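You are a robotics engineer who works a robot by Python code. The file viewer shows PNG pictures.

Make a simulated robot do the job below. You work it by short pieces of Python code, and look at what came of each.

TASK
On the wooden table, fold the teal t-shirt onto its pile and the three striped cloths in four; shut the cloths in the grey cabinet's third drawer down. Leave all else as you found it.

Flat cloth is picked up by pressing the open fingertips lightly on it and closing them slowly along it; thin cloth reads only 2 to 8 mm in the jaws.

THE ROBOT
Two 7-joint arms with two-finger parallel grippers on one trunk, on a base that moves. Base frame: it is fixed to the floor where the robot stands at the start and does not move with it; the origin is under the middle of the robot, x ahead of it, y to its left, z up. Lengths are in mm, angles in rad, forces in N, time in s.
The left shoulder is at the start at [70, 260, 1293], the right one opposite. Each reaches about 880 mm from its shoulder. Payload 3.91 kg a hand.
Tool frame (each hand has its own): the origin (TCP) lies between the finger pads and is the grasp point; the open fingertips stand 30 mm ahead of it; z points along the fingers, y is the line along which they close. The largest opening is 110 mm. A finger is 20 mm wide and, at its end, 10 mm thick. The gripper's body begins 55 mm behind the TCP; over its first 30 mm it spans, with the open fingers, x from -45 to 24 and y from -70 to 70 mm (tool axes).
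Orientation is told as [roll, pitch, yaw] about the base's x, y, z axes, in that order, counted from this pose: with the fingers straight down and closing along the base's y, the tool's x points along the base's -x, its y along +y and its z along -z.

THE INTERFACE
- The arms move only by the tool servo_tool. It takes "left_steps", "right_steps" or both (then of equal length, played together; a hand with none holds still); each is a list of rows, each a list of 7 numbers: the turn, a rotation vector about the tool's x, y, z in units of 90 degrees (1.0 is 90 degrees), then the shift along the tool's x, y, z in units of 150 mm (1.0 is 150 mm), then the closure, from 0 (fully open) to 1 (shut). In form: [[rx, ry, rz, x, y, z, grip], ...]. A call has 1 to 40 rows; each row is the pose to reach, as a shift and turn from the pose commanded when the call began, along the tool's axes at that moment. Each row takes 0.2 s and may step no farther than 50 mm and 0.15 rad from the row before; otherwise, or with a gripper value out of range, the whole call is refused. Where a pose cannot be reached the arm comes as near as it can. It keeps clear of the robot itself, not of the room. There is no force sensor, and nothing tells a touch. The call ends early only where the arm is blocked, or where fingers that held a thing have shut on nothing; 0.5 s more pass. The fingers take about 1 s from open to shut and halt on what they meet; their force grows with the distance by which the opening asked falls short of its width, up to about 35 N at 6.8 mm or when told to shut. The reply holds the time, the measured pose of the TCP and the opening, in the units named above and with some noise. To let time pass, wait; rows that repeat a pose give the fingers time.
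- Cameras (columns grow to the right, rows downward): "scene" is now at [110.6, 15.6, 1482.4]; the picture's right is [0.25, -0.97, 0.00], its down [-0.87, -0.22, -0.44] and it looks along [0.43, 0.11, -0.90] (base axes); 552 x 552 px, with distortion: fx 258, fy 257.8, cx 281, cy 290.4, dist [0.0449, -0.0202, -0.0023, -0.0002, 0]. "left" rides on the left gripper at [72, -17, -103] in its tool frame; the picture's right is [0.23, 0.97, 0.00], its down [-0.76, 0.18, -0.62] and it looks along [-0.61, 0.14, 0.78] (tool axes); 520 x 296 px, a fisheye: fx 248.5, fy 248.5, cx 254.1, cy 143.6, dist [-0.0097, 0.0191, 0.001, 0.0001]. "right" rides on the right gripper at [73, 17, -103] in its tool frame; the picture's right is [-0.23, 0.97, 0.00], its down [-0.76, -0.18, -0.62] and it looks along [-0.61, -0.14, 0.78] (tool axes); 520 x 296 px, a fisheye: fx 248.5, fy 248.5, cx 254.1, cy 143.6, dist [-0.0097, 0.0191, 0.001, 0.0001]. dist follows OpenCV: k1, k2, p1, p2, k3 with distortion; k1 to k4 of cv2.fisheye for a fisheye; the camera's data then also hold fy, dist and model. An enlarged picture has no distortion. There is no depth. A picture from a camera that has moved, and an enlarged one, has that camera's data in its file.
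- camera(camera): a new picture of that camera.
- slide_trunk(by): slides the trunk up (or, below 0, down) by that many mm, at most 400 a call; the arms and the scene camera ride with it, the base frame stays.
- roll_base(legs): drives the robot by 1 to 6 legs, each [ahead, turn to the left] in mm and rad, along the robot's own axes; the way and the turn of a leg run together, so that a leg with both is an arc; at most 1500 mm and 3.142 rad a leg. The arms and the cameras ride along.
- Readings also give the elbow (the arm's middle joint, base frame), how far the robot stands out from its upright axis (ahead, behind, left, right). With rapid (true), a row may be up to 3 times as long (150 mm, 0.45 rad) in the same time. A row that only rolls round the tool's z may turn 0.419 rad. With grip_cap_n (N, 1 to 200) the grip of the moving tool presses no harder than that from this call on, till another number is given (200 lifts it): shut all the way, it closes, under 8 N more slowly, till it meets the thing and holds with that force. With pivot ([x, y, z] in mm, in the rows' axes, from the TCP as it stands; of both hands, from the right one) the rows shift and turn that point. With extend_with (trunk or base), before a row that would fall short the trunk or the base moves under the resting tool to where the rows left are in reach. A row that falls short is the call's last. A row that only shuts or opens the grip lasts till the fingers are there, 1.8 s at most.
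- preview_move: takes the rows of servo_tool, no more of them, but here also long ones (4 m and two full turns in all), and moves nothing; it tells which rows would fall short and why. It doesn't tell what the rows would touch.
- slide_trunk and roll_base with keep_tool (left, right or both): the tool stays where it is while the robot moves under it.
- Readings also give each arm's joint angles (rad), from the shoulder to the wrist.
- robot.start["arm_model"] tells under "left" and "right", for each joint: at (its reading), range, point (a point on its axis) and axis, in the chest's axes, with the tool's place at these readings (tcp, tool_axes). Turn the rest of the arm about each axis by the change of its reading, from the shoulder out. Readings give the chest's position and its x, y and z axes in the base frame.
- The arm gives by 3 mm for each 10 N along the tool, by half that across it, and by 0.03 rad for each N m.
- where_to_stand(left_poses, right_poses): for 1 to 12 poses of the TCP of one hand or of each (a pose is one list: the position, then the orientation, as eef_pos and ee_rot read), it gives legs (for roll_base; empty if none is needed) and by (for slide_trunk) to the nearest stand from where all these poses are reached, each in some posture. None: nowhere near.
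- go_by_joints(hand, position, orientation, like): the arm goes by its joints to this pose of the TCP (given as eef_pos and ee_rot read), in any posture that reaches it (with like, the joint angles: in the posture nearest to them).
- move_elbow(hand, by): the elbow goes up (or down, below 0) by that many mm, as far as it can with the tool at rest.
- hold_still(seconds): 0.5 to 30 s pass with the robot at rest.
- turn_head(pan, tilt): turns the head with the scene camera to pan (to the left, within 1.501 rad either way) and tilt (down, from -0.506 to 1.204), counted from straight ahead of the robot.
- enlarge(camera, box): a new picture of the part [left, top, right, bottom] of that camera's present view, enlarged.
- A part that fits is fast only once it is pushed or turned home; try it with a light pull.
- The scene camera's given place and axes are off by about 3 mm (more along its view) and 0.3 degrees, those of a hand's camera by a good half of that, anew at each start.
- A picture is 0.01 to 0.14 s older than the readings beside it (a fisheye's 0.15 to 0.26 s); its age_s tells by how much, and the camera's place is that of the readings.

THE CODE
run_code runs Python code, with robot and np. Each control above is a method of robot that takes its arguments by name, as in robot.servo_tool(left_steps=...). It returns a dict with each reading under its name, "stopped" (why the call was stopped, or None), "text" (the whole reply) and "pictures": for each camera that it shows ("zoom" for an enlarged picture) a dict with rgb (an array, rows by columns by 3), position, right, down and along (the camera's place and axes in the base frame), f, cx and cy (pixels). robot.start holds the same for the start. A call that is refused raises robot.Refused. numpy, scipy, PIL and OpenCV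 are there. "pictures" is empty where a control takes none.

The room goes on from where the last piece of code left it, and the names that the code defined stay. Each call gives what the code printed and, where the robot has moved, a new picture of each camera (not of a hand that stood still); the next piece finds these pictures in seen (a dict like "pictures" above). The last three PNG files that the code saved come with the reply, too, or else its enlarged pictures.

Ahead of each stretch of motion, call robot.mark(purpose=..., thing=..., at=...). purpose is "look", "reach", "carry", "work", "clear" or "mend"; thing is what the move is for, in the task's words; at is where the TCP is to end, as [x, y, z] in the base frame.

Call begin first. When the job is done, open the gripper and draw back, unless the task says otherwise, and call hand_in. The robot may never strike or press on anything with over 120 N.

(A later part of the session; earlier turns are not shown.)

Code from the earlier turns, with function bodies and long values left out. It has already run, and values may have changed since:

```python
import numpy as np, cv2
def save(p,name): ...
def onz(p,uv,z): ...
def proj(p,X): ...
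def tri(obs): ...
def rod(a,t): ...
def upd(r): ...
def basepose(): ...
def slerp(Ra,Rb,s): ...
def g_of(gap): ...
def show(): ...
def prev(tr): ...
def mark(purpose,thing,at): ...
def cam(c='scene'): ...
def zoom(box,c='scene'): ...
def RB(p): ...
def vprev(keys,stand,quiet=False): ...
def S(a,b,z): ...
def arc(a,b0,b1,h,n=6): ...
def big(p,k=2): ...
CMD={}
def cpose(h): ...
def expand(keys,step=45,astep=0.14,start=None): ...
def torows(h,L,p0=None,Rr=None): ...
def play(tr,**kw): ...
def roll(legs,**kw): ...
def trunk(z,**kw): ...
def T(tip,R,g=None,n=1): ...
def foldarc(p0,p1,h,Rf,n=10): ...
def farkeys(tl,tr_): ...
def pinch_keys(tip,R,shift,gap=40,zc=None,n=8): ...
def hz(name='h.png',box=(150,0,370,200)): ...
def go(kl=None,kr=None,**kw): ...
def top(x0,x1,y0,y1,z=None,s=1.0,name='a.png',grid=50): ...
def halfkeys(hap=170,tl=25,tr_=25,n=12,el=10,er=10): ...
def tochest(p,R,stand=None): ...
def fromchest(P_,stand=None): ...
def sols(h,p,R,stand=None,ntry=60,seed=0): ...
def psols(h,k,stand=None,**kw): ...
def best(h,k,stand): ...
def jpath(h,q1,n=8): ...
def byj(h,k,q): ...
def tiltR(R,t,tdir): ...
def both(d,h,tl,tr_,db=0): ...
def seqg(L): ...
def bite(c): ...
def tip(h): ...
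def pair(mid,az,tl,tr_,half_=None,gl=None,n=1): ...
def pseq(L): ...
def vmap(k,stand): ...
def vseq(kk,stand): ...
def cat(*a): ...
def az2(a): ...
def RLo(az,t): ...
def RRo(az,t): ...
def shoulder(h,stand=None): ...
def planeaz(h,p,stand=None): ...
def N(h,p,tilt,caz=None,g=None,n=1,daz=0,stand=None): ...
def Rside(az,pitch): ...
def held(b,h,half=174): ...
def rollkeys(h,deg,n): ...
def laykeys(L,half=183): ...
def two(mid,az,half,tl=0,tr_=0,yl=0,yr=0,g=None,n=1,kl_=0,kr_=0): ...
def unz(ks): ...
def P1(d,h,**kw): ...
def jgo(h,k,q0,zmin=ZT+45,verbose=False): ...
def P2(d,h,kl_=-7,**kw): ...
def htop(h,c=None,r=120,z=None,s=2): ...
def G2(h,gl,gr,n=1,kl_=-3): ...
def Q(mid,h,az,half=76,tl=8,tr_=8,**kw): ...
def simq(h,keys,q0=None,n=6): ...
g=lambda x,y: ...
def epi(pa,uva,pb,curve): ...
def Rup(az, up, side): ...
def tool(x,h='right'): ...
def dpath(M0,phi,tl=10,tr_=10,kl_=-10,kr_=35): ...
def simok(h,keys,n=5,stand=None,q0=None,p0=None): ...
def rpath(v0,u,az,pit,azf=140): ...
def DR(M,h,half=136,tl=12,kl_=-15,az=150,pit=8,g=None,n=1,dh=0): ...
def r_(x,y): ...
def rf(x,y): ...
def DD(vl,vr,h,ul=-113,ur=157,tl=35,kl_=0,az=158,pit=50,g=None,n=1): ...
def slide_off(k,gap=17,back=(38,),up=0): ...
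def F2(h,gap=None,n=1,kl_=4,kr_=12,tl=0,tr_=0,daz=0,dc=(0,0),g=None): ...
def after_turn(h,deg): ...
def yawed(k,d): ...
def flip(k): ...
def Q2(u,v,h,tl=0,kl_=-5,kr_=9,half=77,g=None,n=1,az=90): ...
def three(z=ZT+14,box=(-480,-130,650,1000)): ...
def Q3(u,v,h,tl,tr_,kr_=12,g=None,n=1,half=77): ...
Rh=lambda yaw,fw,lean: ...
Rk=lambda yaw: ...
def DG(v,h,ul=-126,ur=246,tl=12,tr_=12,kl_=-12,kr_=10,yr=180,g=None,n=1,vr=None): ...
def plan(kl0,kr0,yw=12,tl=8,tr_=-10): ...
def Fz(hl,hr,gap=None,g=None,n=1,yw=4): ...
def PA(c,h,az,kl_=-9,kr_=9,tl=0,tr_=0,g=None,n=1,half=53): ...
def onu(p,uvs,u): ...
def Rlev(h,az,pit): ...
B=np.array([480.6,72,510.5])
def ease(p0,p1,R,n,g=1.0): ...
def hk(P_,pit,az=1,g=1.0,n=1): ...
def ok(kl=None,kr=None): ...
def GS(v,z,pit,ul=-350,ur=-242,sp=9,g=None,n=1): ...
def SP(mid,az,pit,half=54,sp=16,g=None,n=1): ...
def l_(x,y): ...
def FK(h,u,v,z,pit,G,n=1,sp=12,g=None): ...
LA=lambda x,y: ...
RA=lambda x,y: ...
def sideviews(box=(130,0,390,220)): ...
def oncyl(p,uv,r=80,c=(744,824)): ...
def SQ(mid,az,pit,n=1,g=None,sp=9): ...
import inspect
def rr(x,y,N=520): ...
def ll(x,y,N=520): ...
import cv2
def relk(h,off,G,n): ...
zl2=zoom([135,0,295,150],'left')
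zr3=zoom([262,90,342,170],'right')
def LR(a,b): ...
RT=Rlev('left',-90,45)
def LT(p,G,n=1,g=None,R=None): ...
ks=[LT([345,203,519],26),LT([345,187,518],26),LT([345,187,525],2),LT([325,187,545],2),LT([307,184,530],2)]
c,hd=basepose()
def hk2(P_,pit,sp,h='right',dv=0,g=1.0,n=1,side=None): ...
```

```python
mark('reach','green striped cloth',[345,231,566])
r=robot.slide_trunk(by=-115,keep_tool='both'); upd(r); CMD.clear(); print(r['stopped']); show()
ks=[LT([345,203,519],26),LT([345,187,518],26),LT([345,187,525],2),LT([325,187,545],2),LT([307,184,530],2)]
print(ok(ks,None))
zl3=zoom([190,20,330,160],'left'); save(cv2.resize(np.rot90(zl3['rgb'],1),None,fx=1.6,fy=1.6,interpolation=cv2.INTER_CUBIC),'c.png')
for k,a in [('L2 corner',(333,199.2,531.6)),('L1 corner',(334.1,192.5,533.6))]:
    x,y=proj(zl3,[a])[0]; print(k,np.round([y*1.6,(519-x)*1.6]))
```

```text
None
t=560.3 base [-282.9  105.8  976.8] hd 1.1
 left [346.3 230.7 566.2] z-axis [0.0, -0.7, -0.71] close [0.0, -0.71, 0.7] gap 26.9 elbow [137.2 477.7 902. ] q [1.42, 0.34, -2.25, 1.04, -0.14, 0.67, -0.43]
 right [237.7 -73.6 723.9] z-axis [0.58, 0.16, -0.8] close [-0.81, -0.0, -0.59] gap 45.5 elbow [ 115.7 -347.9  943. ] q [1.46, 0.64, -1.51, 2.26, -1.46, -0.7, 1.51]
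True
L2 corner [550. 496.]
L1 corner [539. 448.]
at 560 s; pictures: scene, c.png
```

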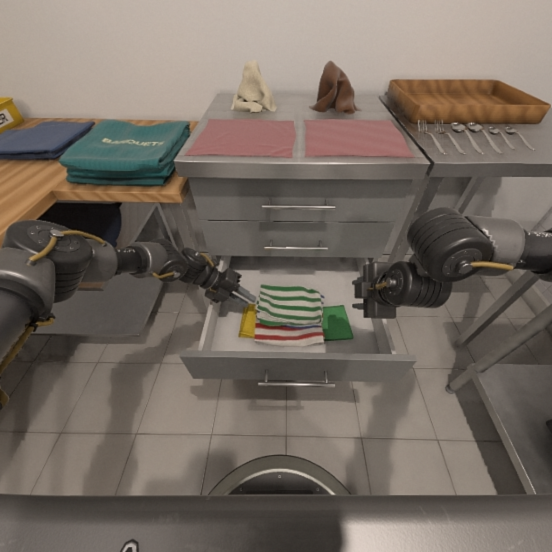

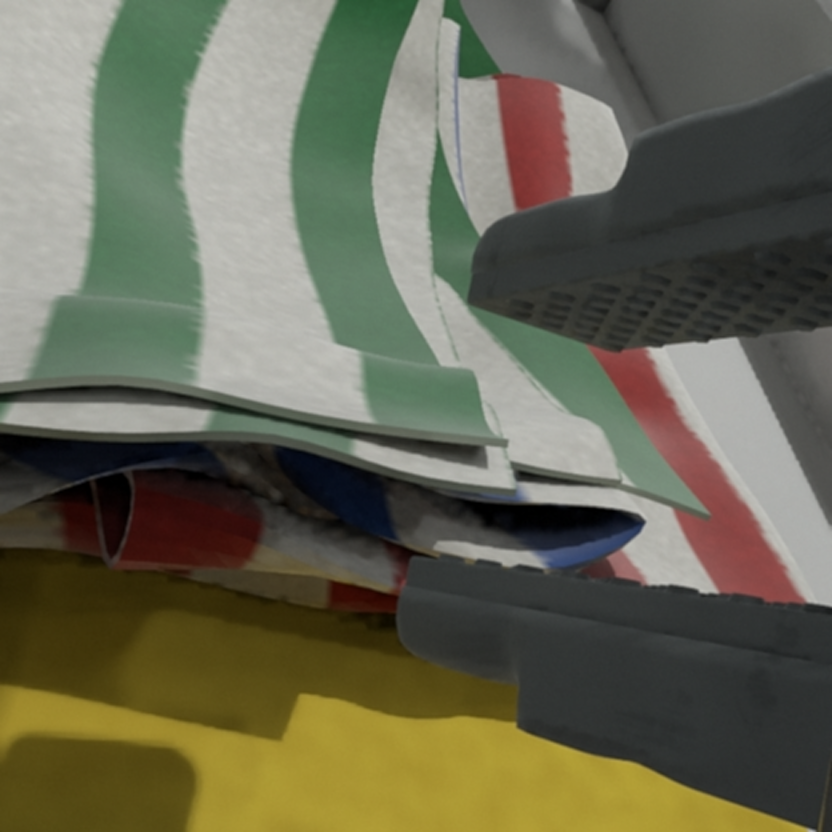

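```python
def L3(x,y): return (zl3,ll(x/1.6,y/1.6))
def R3(x,y): return (zr3,rr(x/1.8,y/1.8))
print('L2 corner',tri([L3(517,490),R3(243,432)]))
print('L1 corner',tri([L3(507,441),R3(262,418)]))
print('L1 g1 far',tri([L3(372,424),R3(316,341)]))
print('L2 g near',tri([L3(352,452),R3(302,328)]))
print('L4 corner',tri([L3(710,516),(zl2,ll(140,318))]))
print('L2 corner (2 left views)',tri([L3(517,490),(zl2,ll(107,206))]))
print('L1 corner (2 left views)',tri([L3(507,441),(zl2,ll(125,203))]))
print('L3 corner',tri([L3(620,481),(zl2,ll(141,270))]))
```

```text
L2 corner (array([335.2, 199.1, 530.6]), [2.1, 2.1])
L1 corner (array([336.2, 192.4, 532.7]), [2.2, 2.2])
L1 g1 far (array([353.1, 190.8, 528.3]), [2.2, 2.2])
L2 g near (array([356.5, 196.5, 527.9]), [2.1, 2.1])
L4 corner (array([289.3, 180.2, 518.8]), [0.8, 0.8])
L2 corner (2 left views) (array([334.7, 196.3, 527.5]), [1.1, 1.1])
L1 corner (2 left views) (array([336. , 189.9, 529.8]), [1.3, 1.3])
L3 corner (array([309.3, 180.6, 521.4]), [0.8, 0.8])
at 560 s; pictures: none, as the robot has not moved
```

```python
k=LT([349,184.5,515],26,2)
mark('reach','green striped cloth',list(np.round(k[0])))
go([LT([348,198,520],26,2),k],None,step=20,astep=0.1)
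show()
zl4=zoom([205,40,315,150],'left'); save(cv2.resize(np.rot90(zl4['rgb'],1),None,fx=1.6,fy=1.6,interpolation=cv2.INTER_CUBIC),'c.png')
zs2=zoom([215,265,307,357],'scene'); save(zs2['rgb'],'a.png')
```

```text
["left joints allow a turn about the tool's z of: [2.793, -4.712]"]
t=561.5 base [-282.8  105.7  975.2] hd 1.1
 left [348.7 196.6 545.4] z-axis [0.0, -0.7, -0.71] close [0.0, -0.71, 0.7] gap 26.9 elbow [138.8 448.9 876. ] q [1.35, 0.26, -2.18, 0.95, -0.2, 0.66, -0.47]
 right [237.9 -73.7 723.5] z-axis [0.58, 0.16, -0.8] close [-0.81, -0.0, -0.59] gap 45.5 elbow [ 115.7 -347.9  942. ] q [1.46, 0.64, -1.51, 2.26, -1.46, -0.7, 1.52]
at 562 s; pictures: scene, left, c.png, a.png
```

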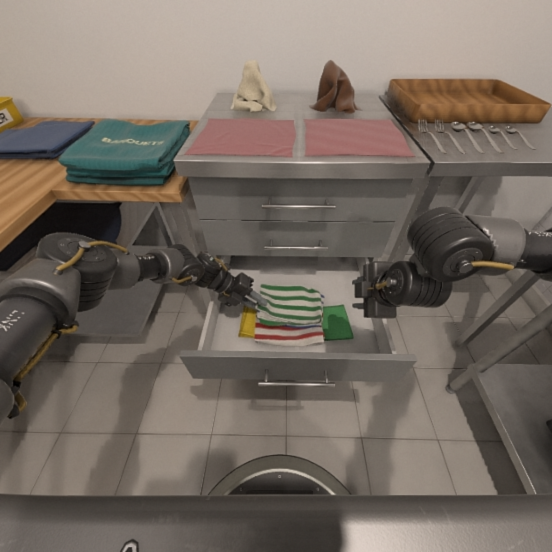

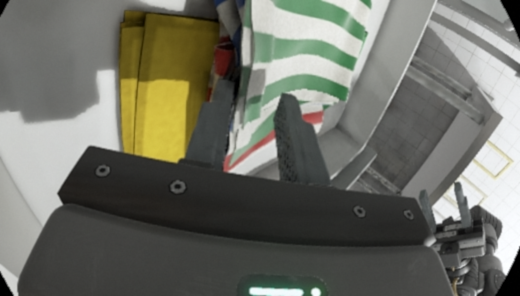

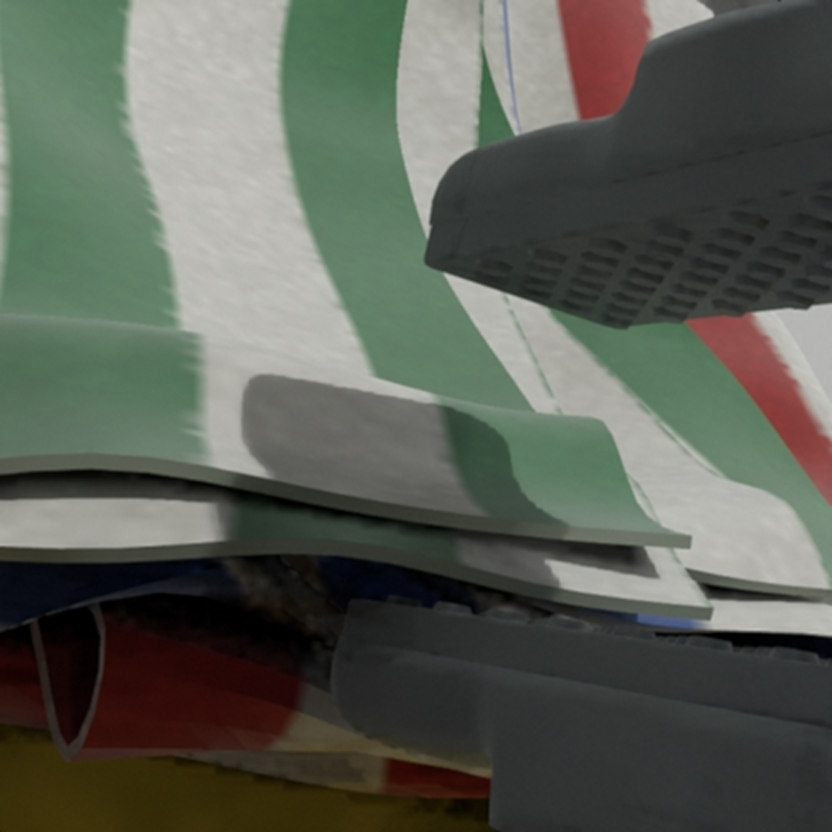

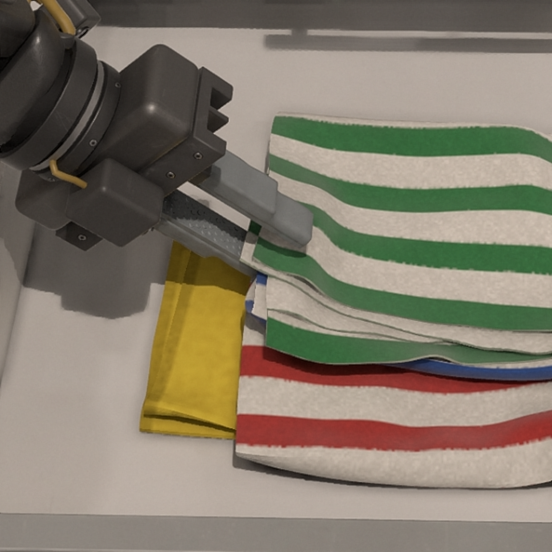

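```python
mark('work','green striped cloth',[349,204,544])
go([LT([349,184,517],22,1,g=g_of(17)),LT([349,183.5,519],14,1,g=g_of(10)),LT([349,183.5,521],7,1,g=1.0),LT([349,183.5,522],3,1,g=1.0),LT([349,183.5,522],3,1,g=1.0)],None,step=20,astep=0.1,grip_cap_n=10)
show()
zl4=zoom([205,40,315,150],'left'); save(cv2.resize(np.rot90(zl4['rgb'],1),None,fx=1.6,fy=1.6,interpolation=cv2.INTER_CUBIC),'c.png')
zs2=zoom([215,265,307,357],'scene'); save(zs2['rgb'],'a.png')
```

```text
["left joints allow a turn about the tool's z of: [2.793, -4.712]"]
t=563.0 base [-282.8  105.9  975.2] hd 1.1
 left [348.6 203.5 543.5] z-axis [-0.0, -0.71, -0.7] close [0.0, -0.7, 0.71] gap 7.3 elbow [137.4 452.2 874. ] q [1.34, 0.27, -2.18, 0.94, -0.19, 0.68, -0.48]
 right [237.8 -73.6 723.5] z-axis [0.58, 0.16, -0.8] close [-0.81, -0.0, -0.59] gap 45.5 elbow [ 115.7 -347.9  942. ] q [1.46, 0.64, -1.51, 2.26, -1.46, -0.7, 1.52]
at 563 s; pictures: scene, left, c.png, a.png
```

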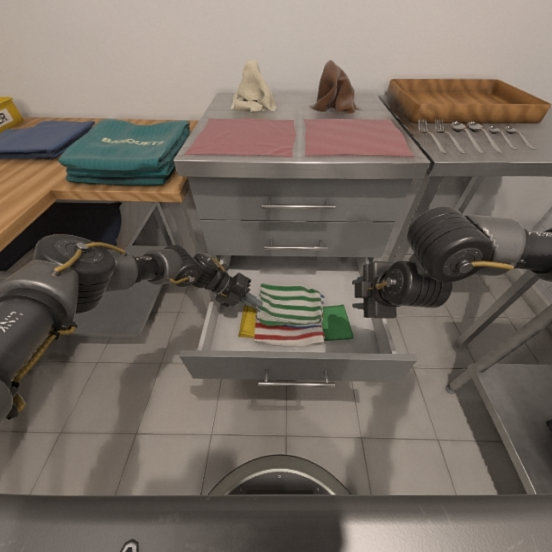

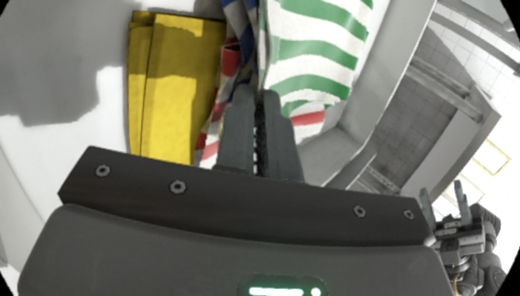

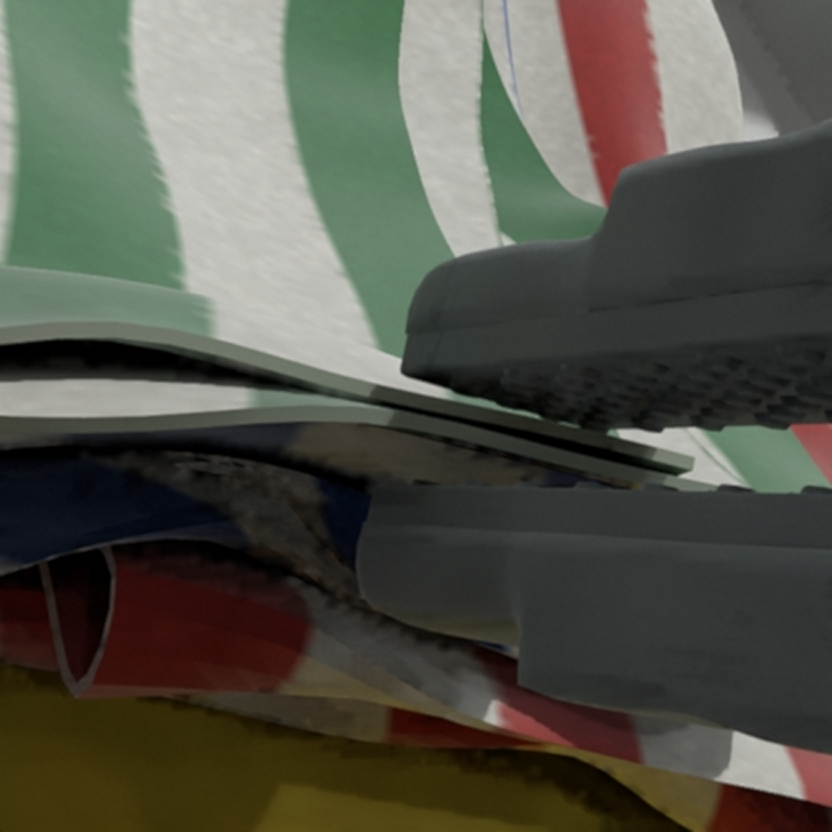

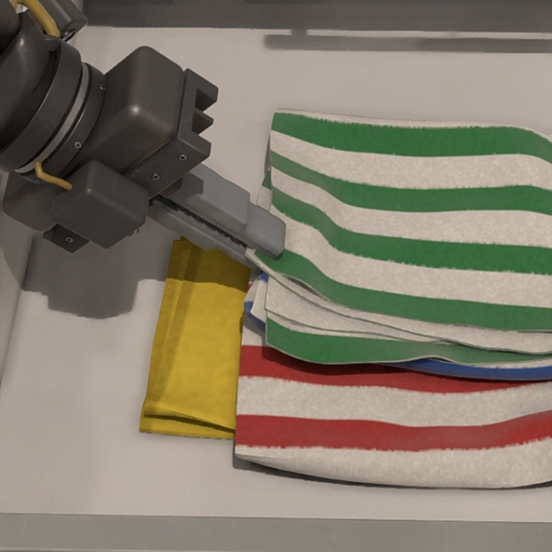

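```python
def RY(a): return Rlev('left',-90+a,45)
kk=[LT([345,183,538],3,2,g=1.0,R=RY(1)),LT([326,183,543],3,2,g=1.0,R=RY(6)),LT([311,182.5,536],3,2,g=1.0,R=RY(10)),LT([309,182,527],3,1,g=1.0,R=RY(10))]
mark('work','green striped cloth',list(np.round(kk[-1][0])))
go(kk,None,step=20,astep=0.1)
show()
zl4=zoom([195,20,325,150],'left'); save(cv2.resize(np.rot90(zl4['rgb'],1),None,fx=1.6,fy=1.6,interpolation=cv2.INTER_CUBIC),'c.png')
zs2=zoom([235,265,337,367],'scene'); save(cv2.resize(zs2['rgb'],None,fx=1.6,fy=1.6,interpolation=cv2.INTER_CUBIC),'a.png')
zr2=zoom([225,0,375,155],'right'); save(np.rot90(zr2['rgb'],-1),'b.png')
```

```text
["left joints allow a turn about the tool's z of: [2.793, -4.363]"]
t=565.2 base [-283.   105.8  975.2] hd 1.2
 left [305.6 202.3 548.8] z-axis [0.12, -0.7, -0.71] close [0.12, -0.7, 0.71] gap 3.8 elbow [122.6 508.  885. ] q [1.36, 0.43, -2.12, 1.33, -0.2, 0.3, -0.39]
 right [237.8 -73.7 723.5] z-axis [0.58, 0.16, -0.8] close [-0.81, -0.0, -0.59] gap 45.5 elbow [ 115.7 -347.9  942. ] q [1.46, 0.64, -1.51, 2.26, -1.46, -0.7, 1.52]
at 565 s; pictures: scene, left, c.png, a.png, b.png
```

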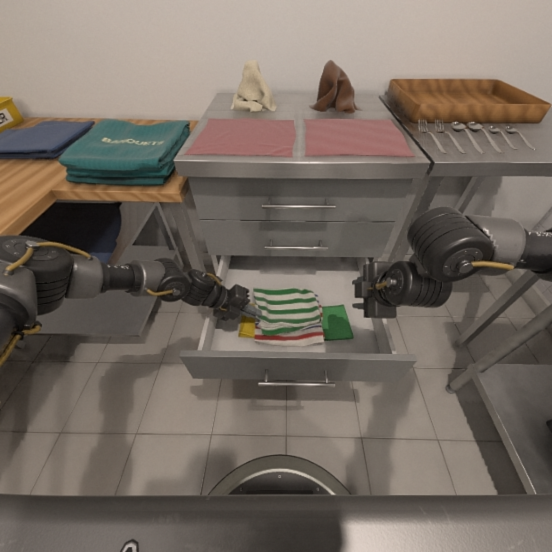

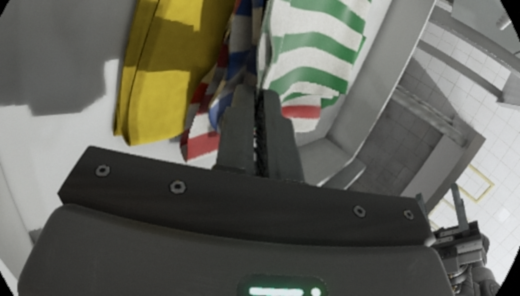

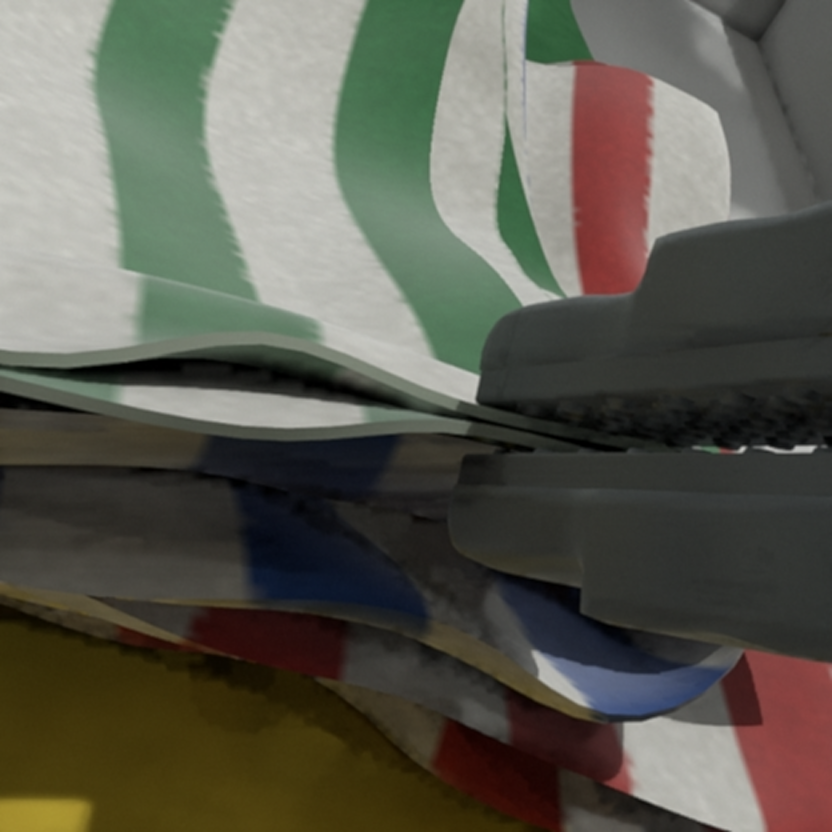

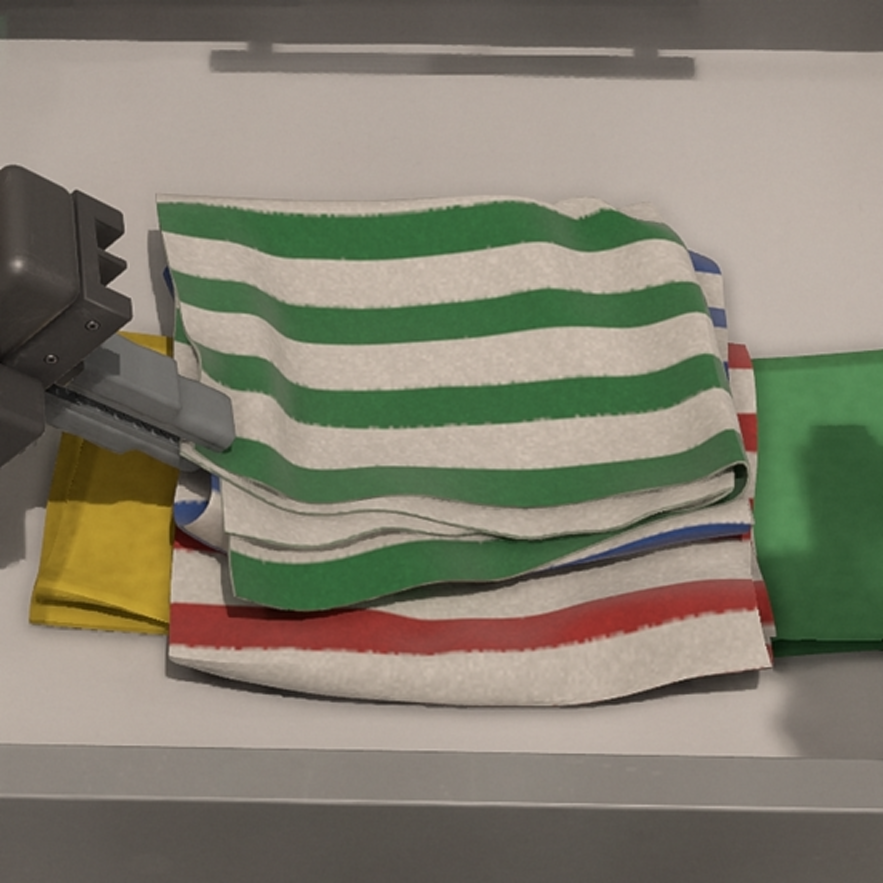

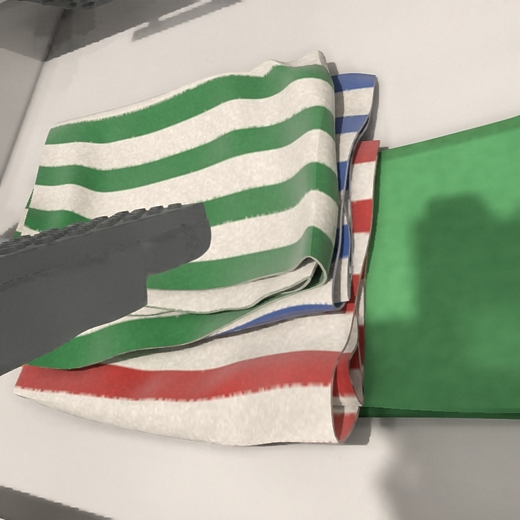

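```python
za=zoom([232,65,284,117],'left'); im=np.rot90(za['rgb'],1).astype(float)/255
save(cv2.resize((255*im**0.55).astype(np.uint8),None,fx=1.6,fy=1.6,interpolation=cv2.INTER_CUBIC),'c.png')
zs3=zoom([230,290,290,350],'scene'); save(cv2.resize(zs3['rgb'],None,fx=1.6,fy=1.6,interpolation=cv2.INTER_CUBIC),'a.png')
print(np.round(onz(zs2,[(236/1.6,598/1.6),(224/1.6,533/1.6)],520)),np.round(onz(zs2,[(183/1.6,457/1.6)],538)),np.round(onz(zs2,[(157/1.6,195/1.6)],510)))
```

```text
[[254. 172. 520.]
 [281. 178. 520.]] [[300. 193. 538.]] [[449. 218. 510.]]
at 565 s; pictures: c.png, a.png
```

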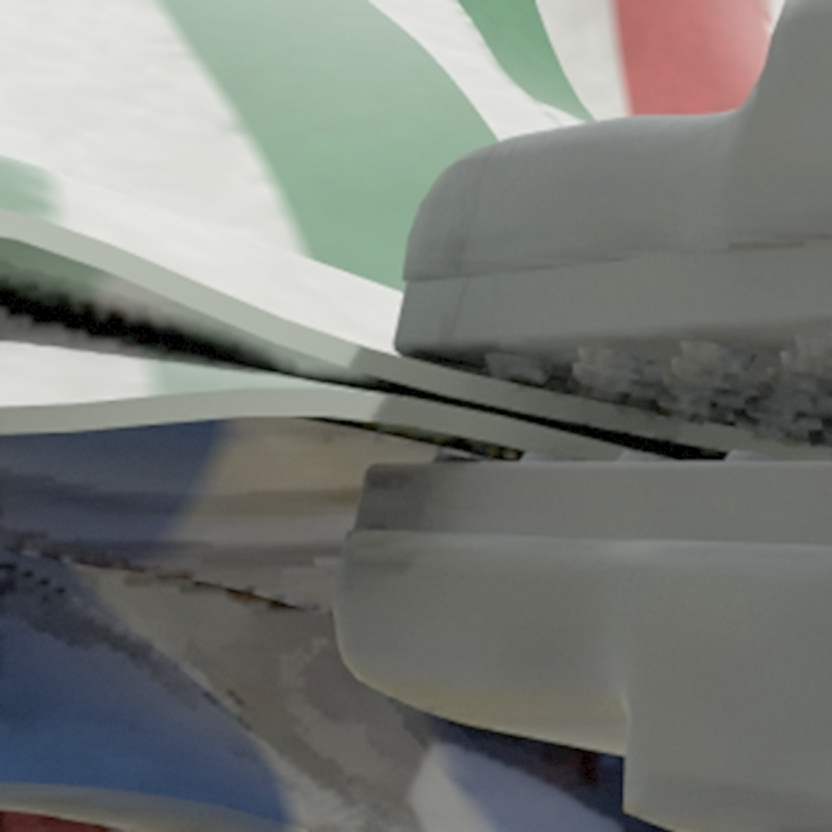

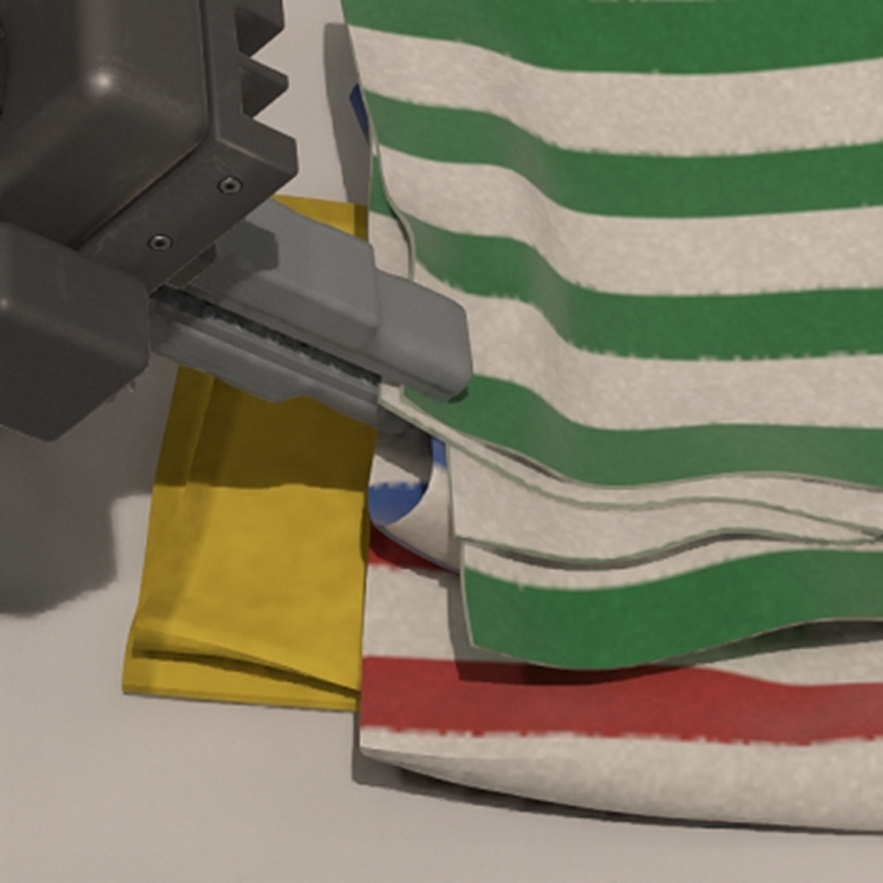

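```python
kk=[LT([309,182,526],8,1,g=g_of(16),R=RY(10)),LT([309,182.5,525],14,1,g=g_of(16),R=RY(10)),LT([308.5,185,524.5],16,1,g=g_of(16),R=RY(10)),LT([308,188,524.5],16,1,g=g_of(16),R=RY(10))]
mark('mend','green striped cloth',list(np.round(kk[-1][0])))
go(kk,None,step=20,astep=0.1)
show()
def peek():
    global za,zs3
    za=zoom([222,50,294,122],'left'); im=np.rot90(za['rgb'],1).astype(float)/255
    save(cv2.resize((255*im**0.6).astype(np.uint8),None,fx=1.6,fy=1.6,interpolation=cv2.INTER_CUBIC),'c.png')
    zs3=zoom([230,290,290,350],'scene'); save(cv2.resize(zs3['rgb'],None,fx=1.6,fy=1.6,interpolation=cv2.INTER_CUBIC),'a.png')
peek()
```

```text
["left joints allow a turn about the tool's z of: [2.793, -4.189]"]
t=566.4 base [-282.8  105.9  975.2] hd 1.1
 left [305.  203.1 550.5] z-axis [0.12, -0.7, -0.71] close [0.12, -0.7, 0.71] gap 15.7 elbow [122.  510.2 886. ] q [1.36, 0.44, -2.11, 1.34, -0.2, 0.3, -0.39]
 right [237.8 -73.6 723.4] z-axis [0.58, 0.16, -0.8] close [-0.81, -0.0, -0.59] gap 45.5 elbow [ 115.7 -347.9  942. ] q [1.46, 0.64, -1.51, 2.26, -1.46, -0.7, 1.52]
at 566 s; pictures: scene, left, c.png, a.png
```

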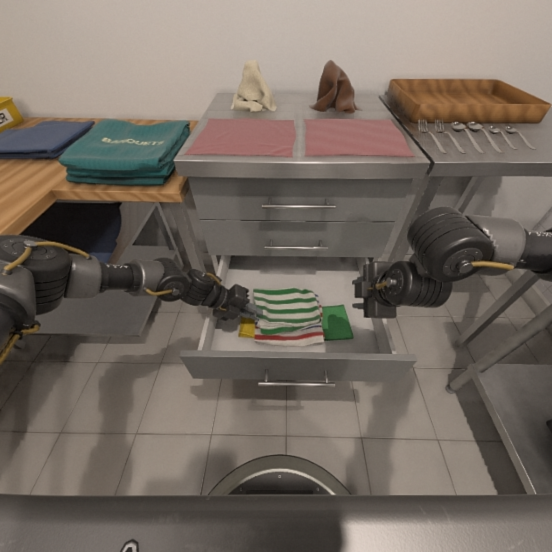

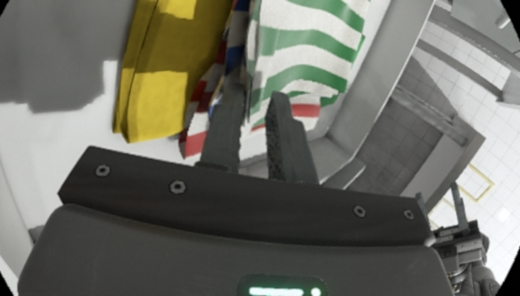

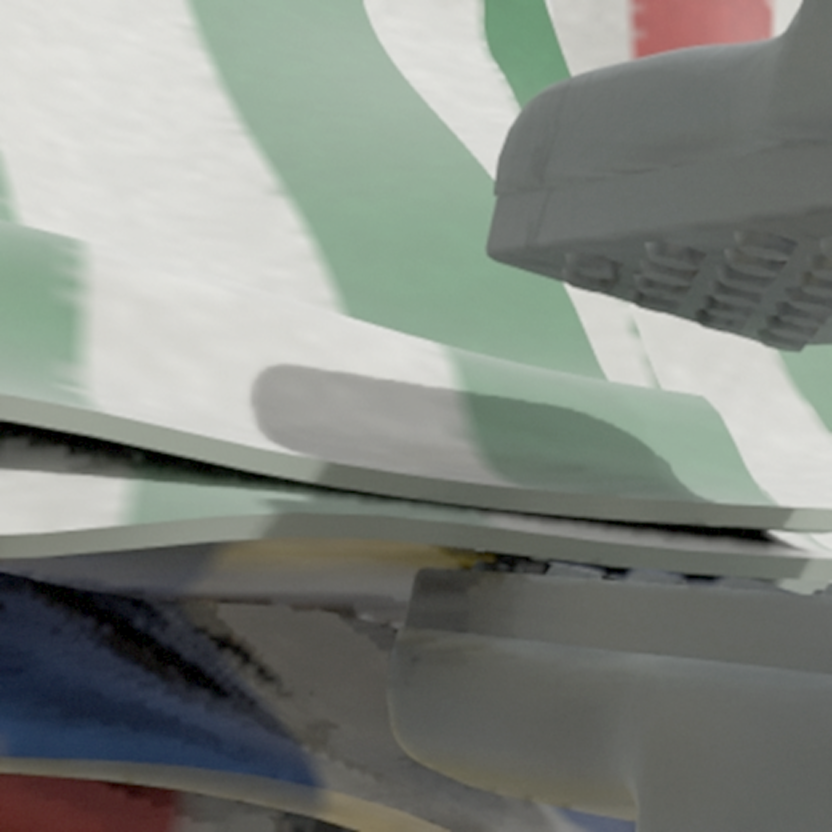

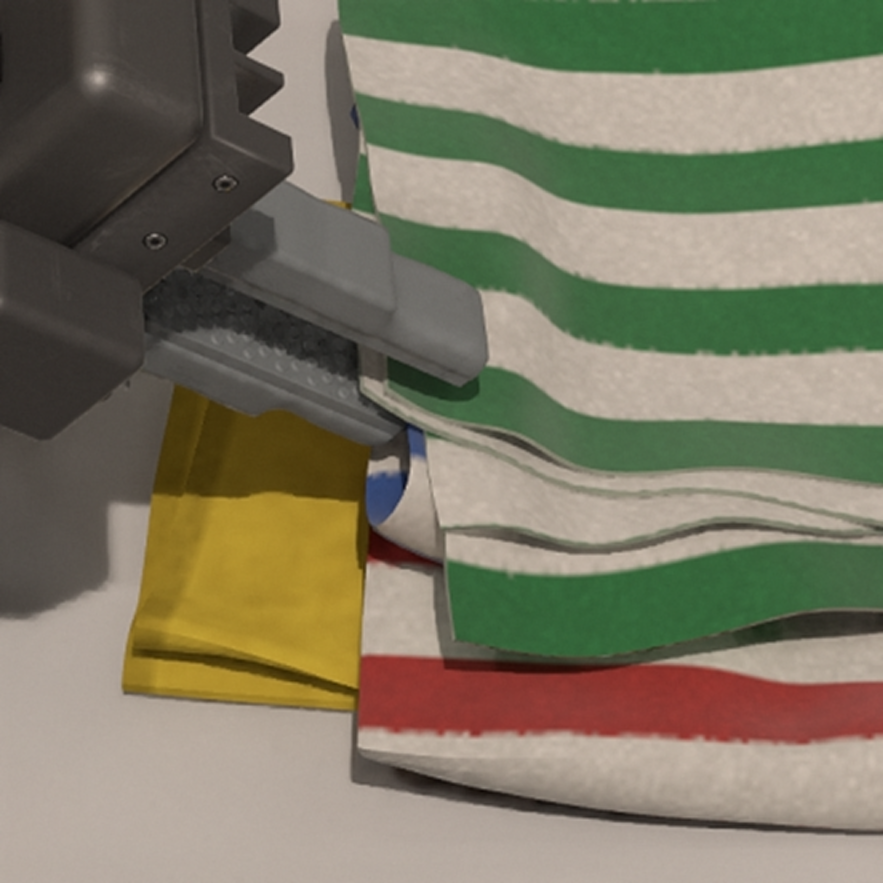

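```python
kk=[LT([308,188.5,514],18,2,g=g_of(20),R=RY(10)),LT([307,197,514],20,2,g=g_of(20),R=RY(10)),LT([307,197,521],20,1,g=g_of(20),R=RY(10))]
mark('mend','green striped cloth',list(np.round(kk[-1][0])))
go(kk,None,step=20,astep=0.1)
show(); peek()
```

```text
["left joints allow a turn about the tool's z of: [2.793, -4.189]"]
t=567.9 base [-282.7  105.9  975.2] hd 1.1
 left [304.8 211.1 548.7] z-axis [0.12, -0.7, -0.71] close [0.12, -0.7, 0.71] gap 19.6 elbow [119.8 514.7 885. ] q [1.36, 0.45, -2.11, 1.34, -0.2, 0.3, -0.4]
 right [237.8 -73.6 723.4] z-axis [0.58, 0.15, -0.8] close [-0.81, -0.0, -0.59] gap 45.5 elbow [ 115.7 -347.9  942. ] q [1.46, 0.64, -1.51, 2.26, -1.46, -0.7, 1.52]
at 568 s; pictures: scene, left, c.png, a.png
```

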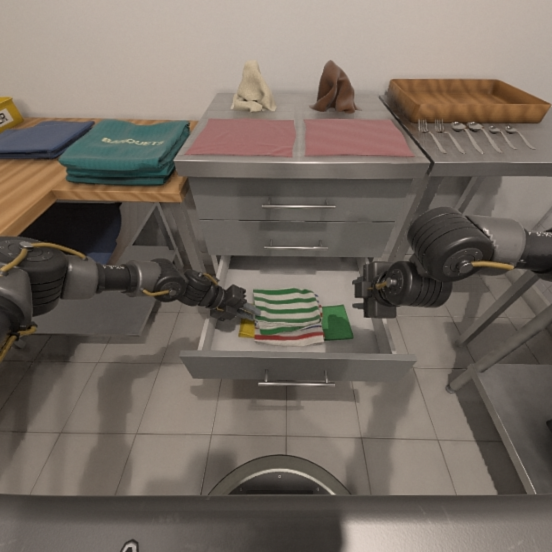

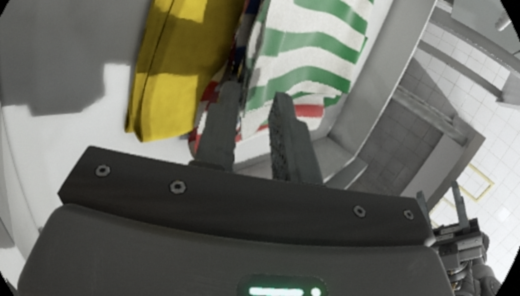

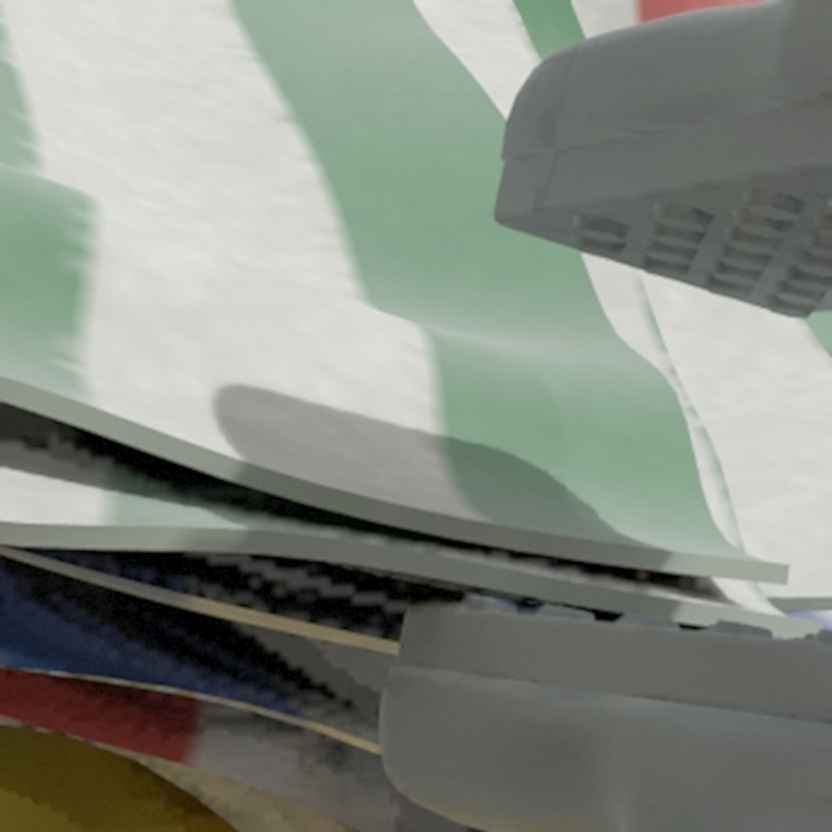

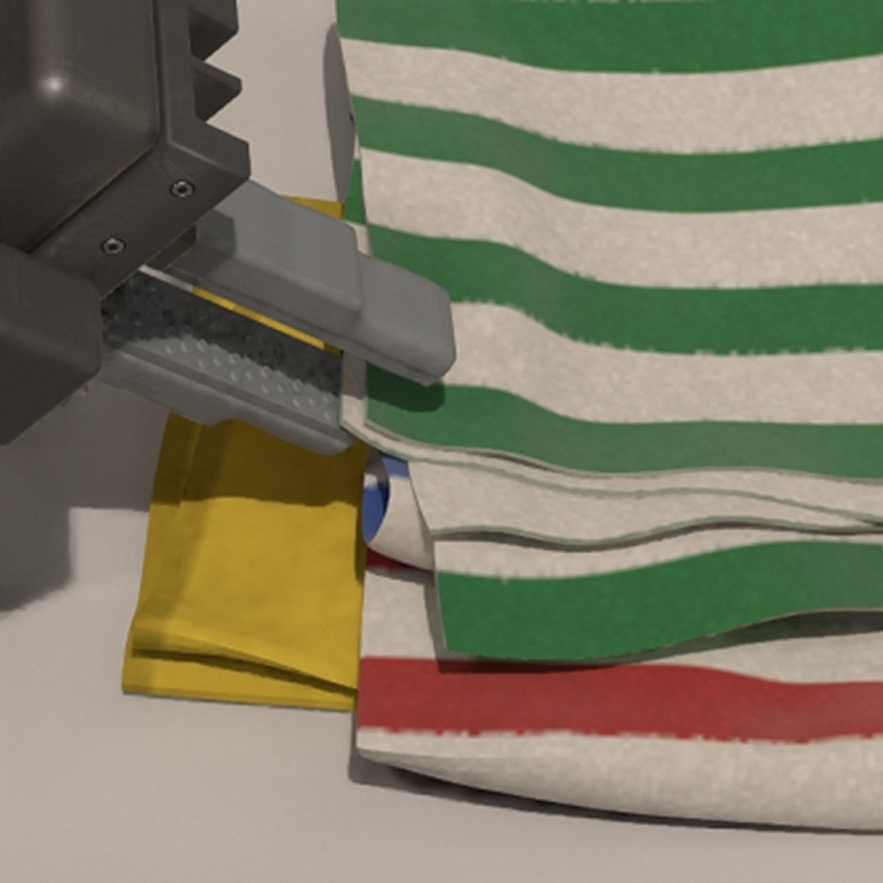

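```python
kk=[LT([307,195.5,520],17,1,g=g_of(12),R=RY(10)),LT([307,195,521],10,1,g=1.0,R=RY(10)),LT([307,195,522],4,1,g=1.0,R=RY(10)),LT([307,195,522],3,2,g=1.0,R=RY(10)),
    LT([304,194.5,532],3,1,g=1.0,R=RY(10)),LT([297,194,541],3,1,g=1.0,R=RY(11))]
mark('work','green striped cloth',list(np.round(kk[-1][0])))
go(kk,None,step=20,astep=0.1,grip_cap_n=10)
show(); peek()
```

```text
["left joints allow a turn about the tool's z of: [2.793, -4.014]"]
t=570.2 base [-282.8  105.9  975.7] hd 1.1
 left [292.8 214.  563.2] z-axis [0.14, -0.69, -0.71] close [0.13, -0.69, 0.71] gap 2.8 elbow [117.4 528.4 899. ] q [1.4, 0.49, -2.13, 1.44, -0.19, 0.24, -0.37]
 right [237.8 -73.6 723.4] z-axis [0.58, 0.16, -0.8] close [-0.81, -0.0, -0.59] gap 45.5 elbow [ 115.7 -347.9  942. ] q [1.46, 0.64, -1.51, 2.26, -1.46, -0.7, 1.52]
at 570 s; pictures: scene, left, c.png, a.png
```

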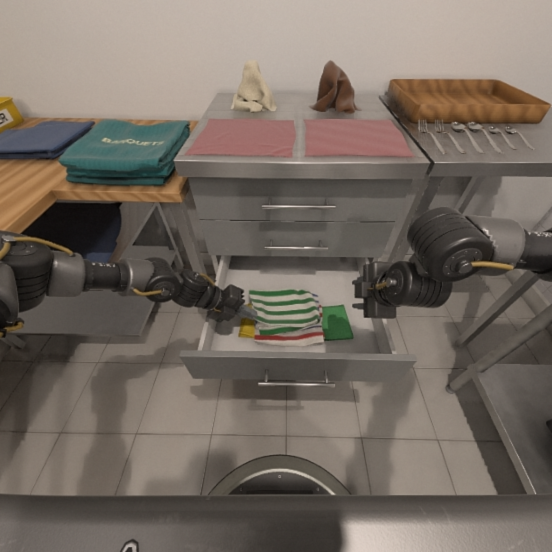

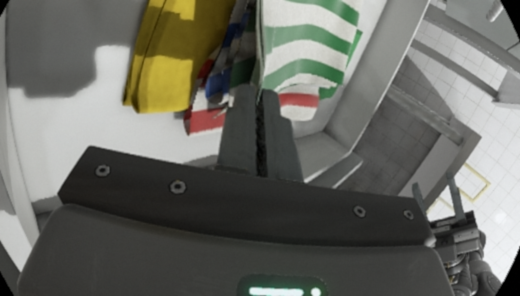

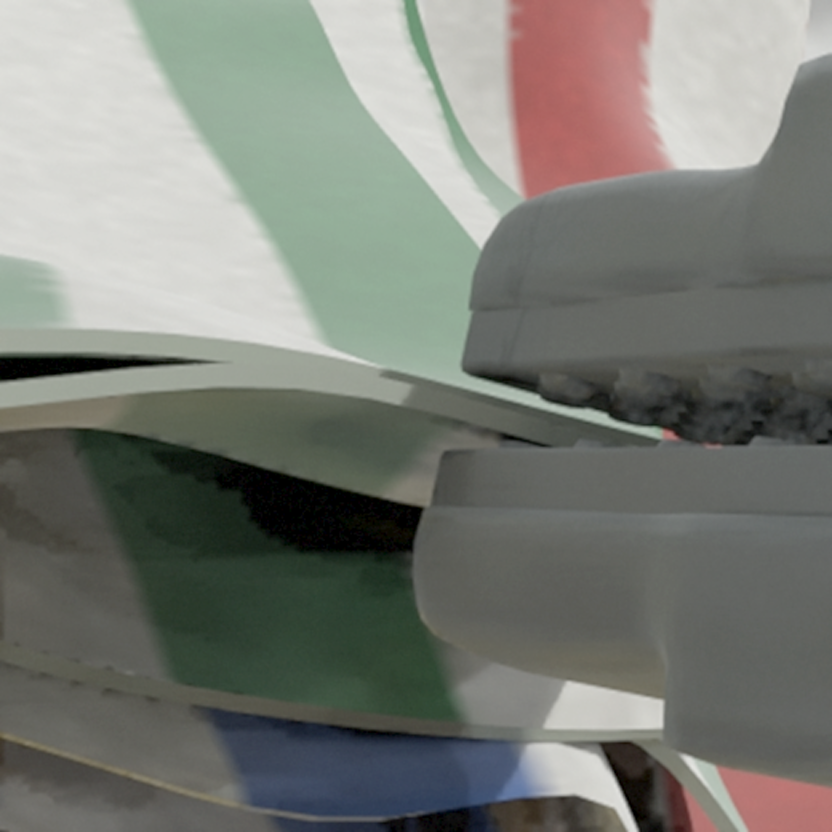

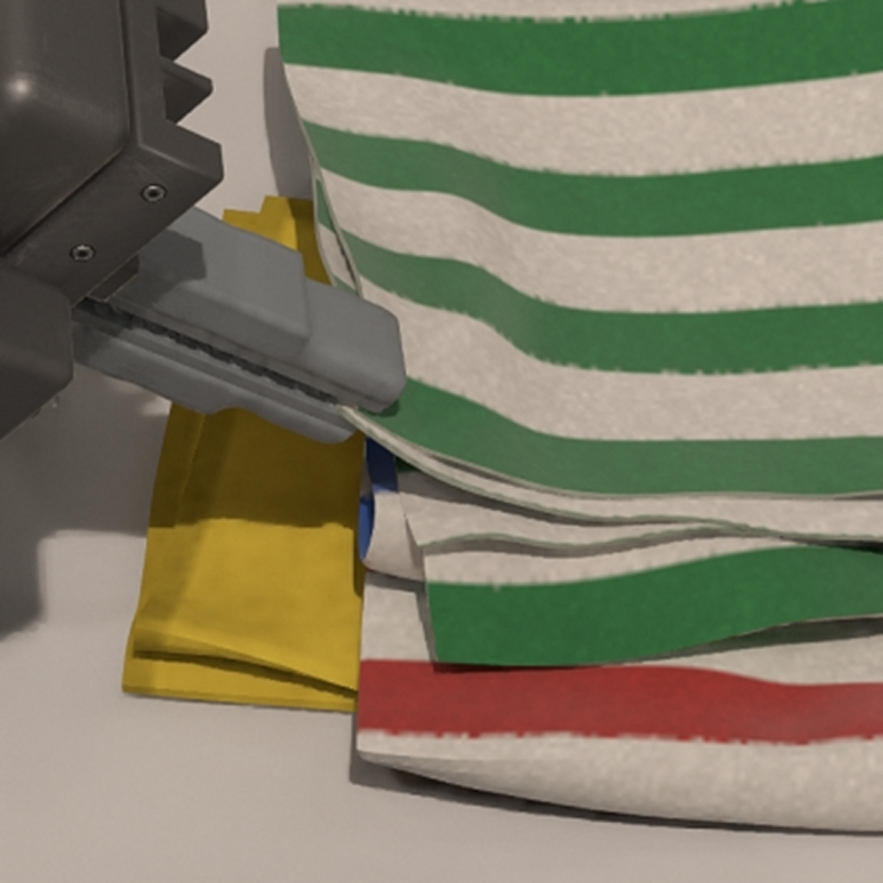

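```python
kk=[LT([289,191,556],3,1,g=1.0,R=RY(13)),LT([274,187,556],3,2,g=1.0,R=RY(16)),LT([267,185,542],3,1,g=1.0,R=RY(17)),LT([266,184,530],3,1,g=1.0,R=RY(17))]
mark('work','green striped cloth',list(np.round(kk[-1][0])))
go(kk,None,step=20,astep=0.1)
show()
zl4=zoom([195,20,325,150],'left'); save(cv2.resize(np.rot90(zl4['rgb'],1),None,fx=1.6,fy=1.6,interpolation=cv2.INTER_CUBIC),'c.png')
zs2=zoom([235,265,337,367],'scene'); save(cv2.resize(zs2['rgb'],None,fx=1.6,fy=1.6,interpolation=cv2.INTER_CUBIC),'a.png')
zr2=zoom([225,0,375,155],'right'); save(np.rot90(zr2['rgb'],-1),'b.png')
```

```text
["left joints allow a turn about the tool's z of: [2.793, -3.665]"]
t=571.5 base [-282.8  105.9  975.7] hd 1.1
 left [260.1 203.2 551.7] z-axis [0.21, -0.68, -0.7] close [0.2, -0.67, 0.71] gap 2.8 elbow [105.7 541.8 884. ] q [1.34, 0.53, -2.1, 1.59, -0.17, 0.03, -0.33]
 right [237.8 -73.8 723.4] z-axis [0.58, 0.16, -0.8] close [-0.81, -0.0, -0.59] gap 45.5 elbow [ 115.7 -347.9  942. ] q [1.46, 0.64, -1.51, 2.26, -1.46, -0.7, 1.52]
at 572 s; pictures: scene, left, c.png, a.png, b.png
```

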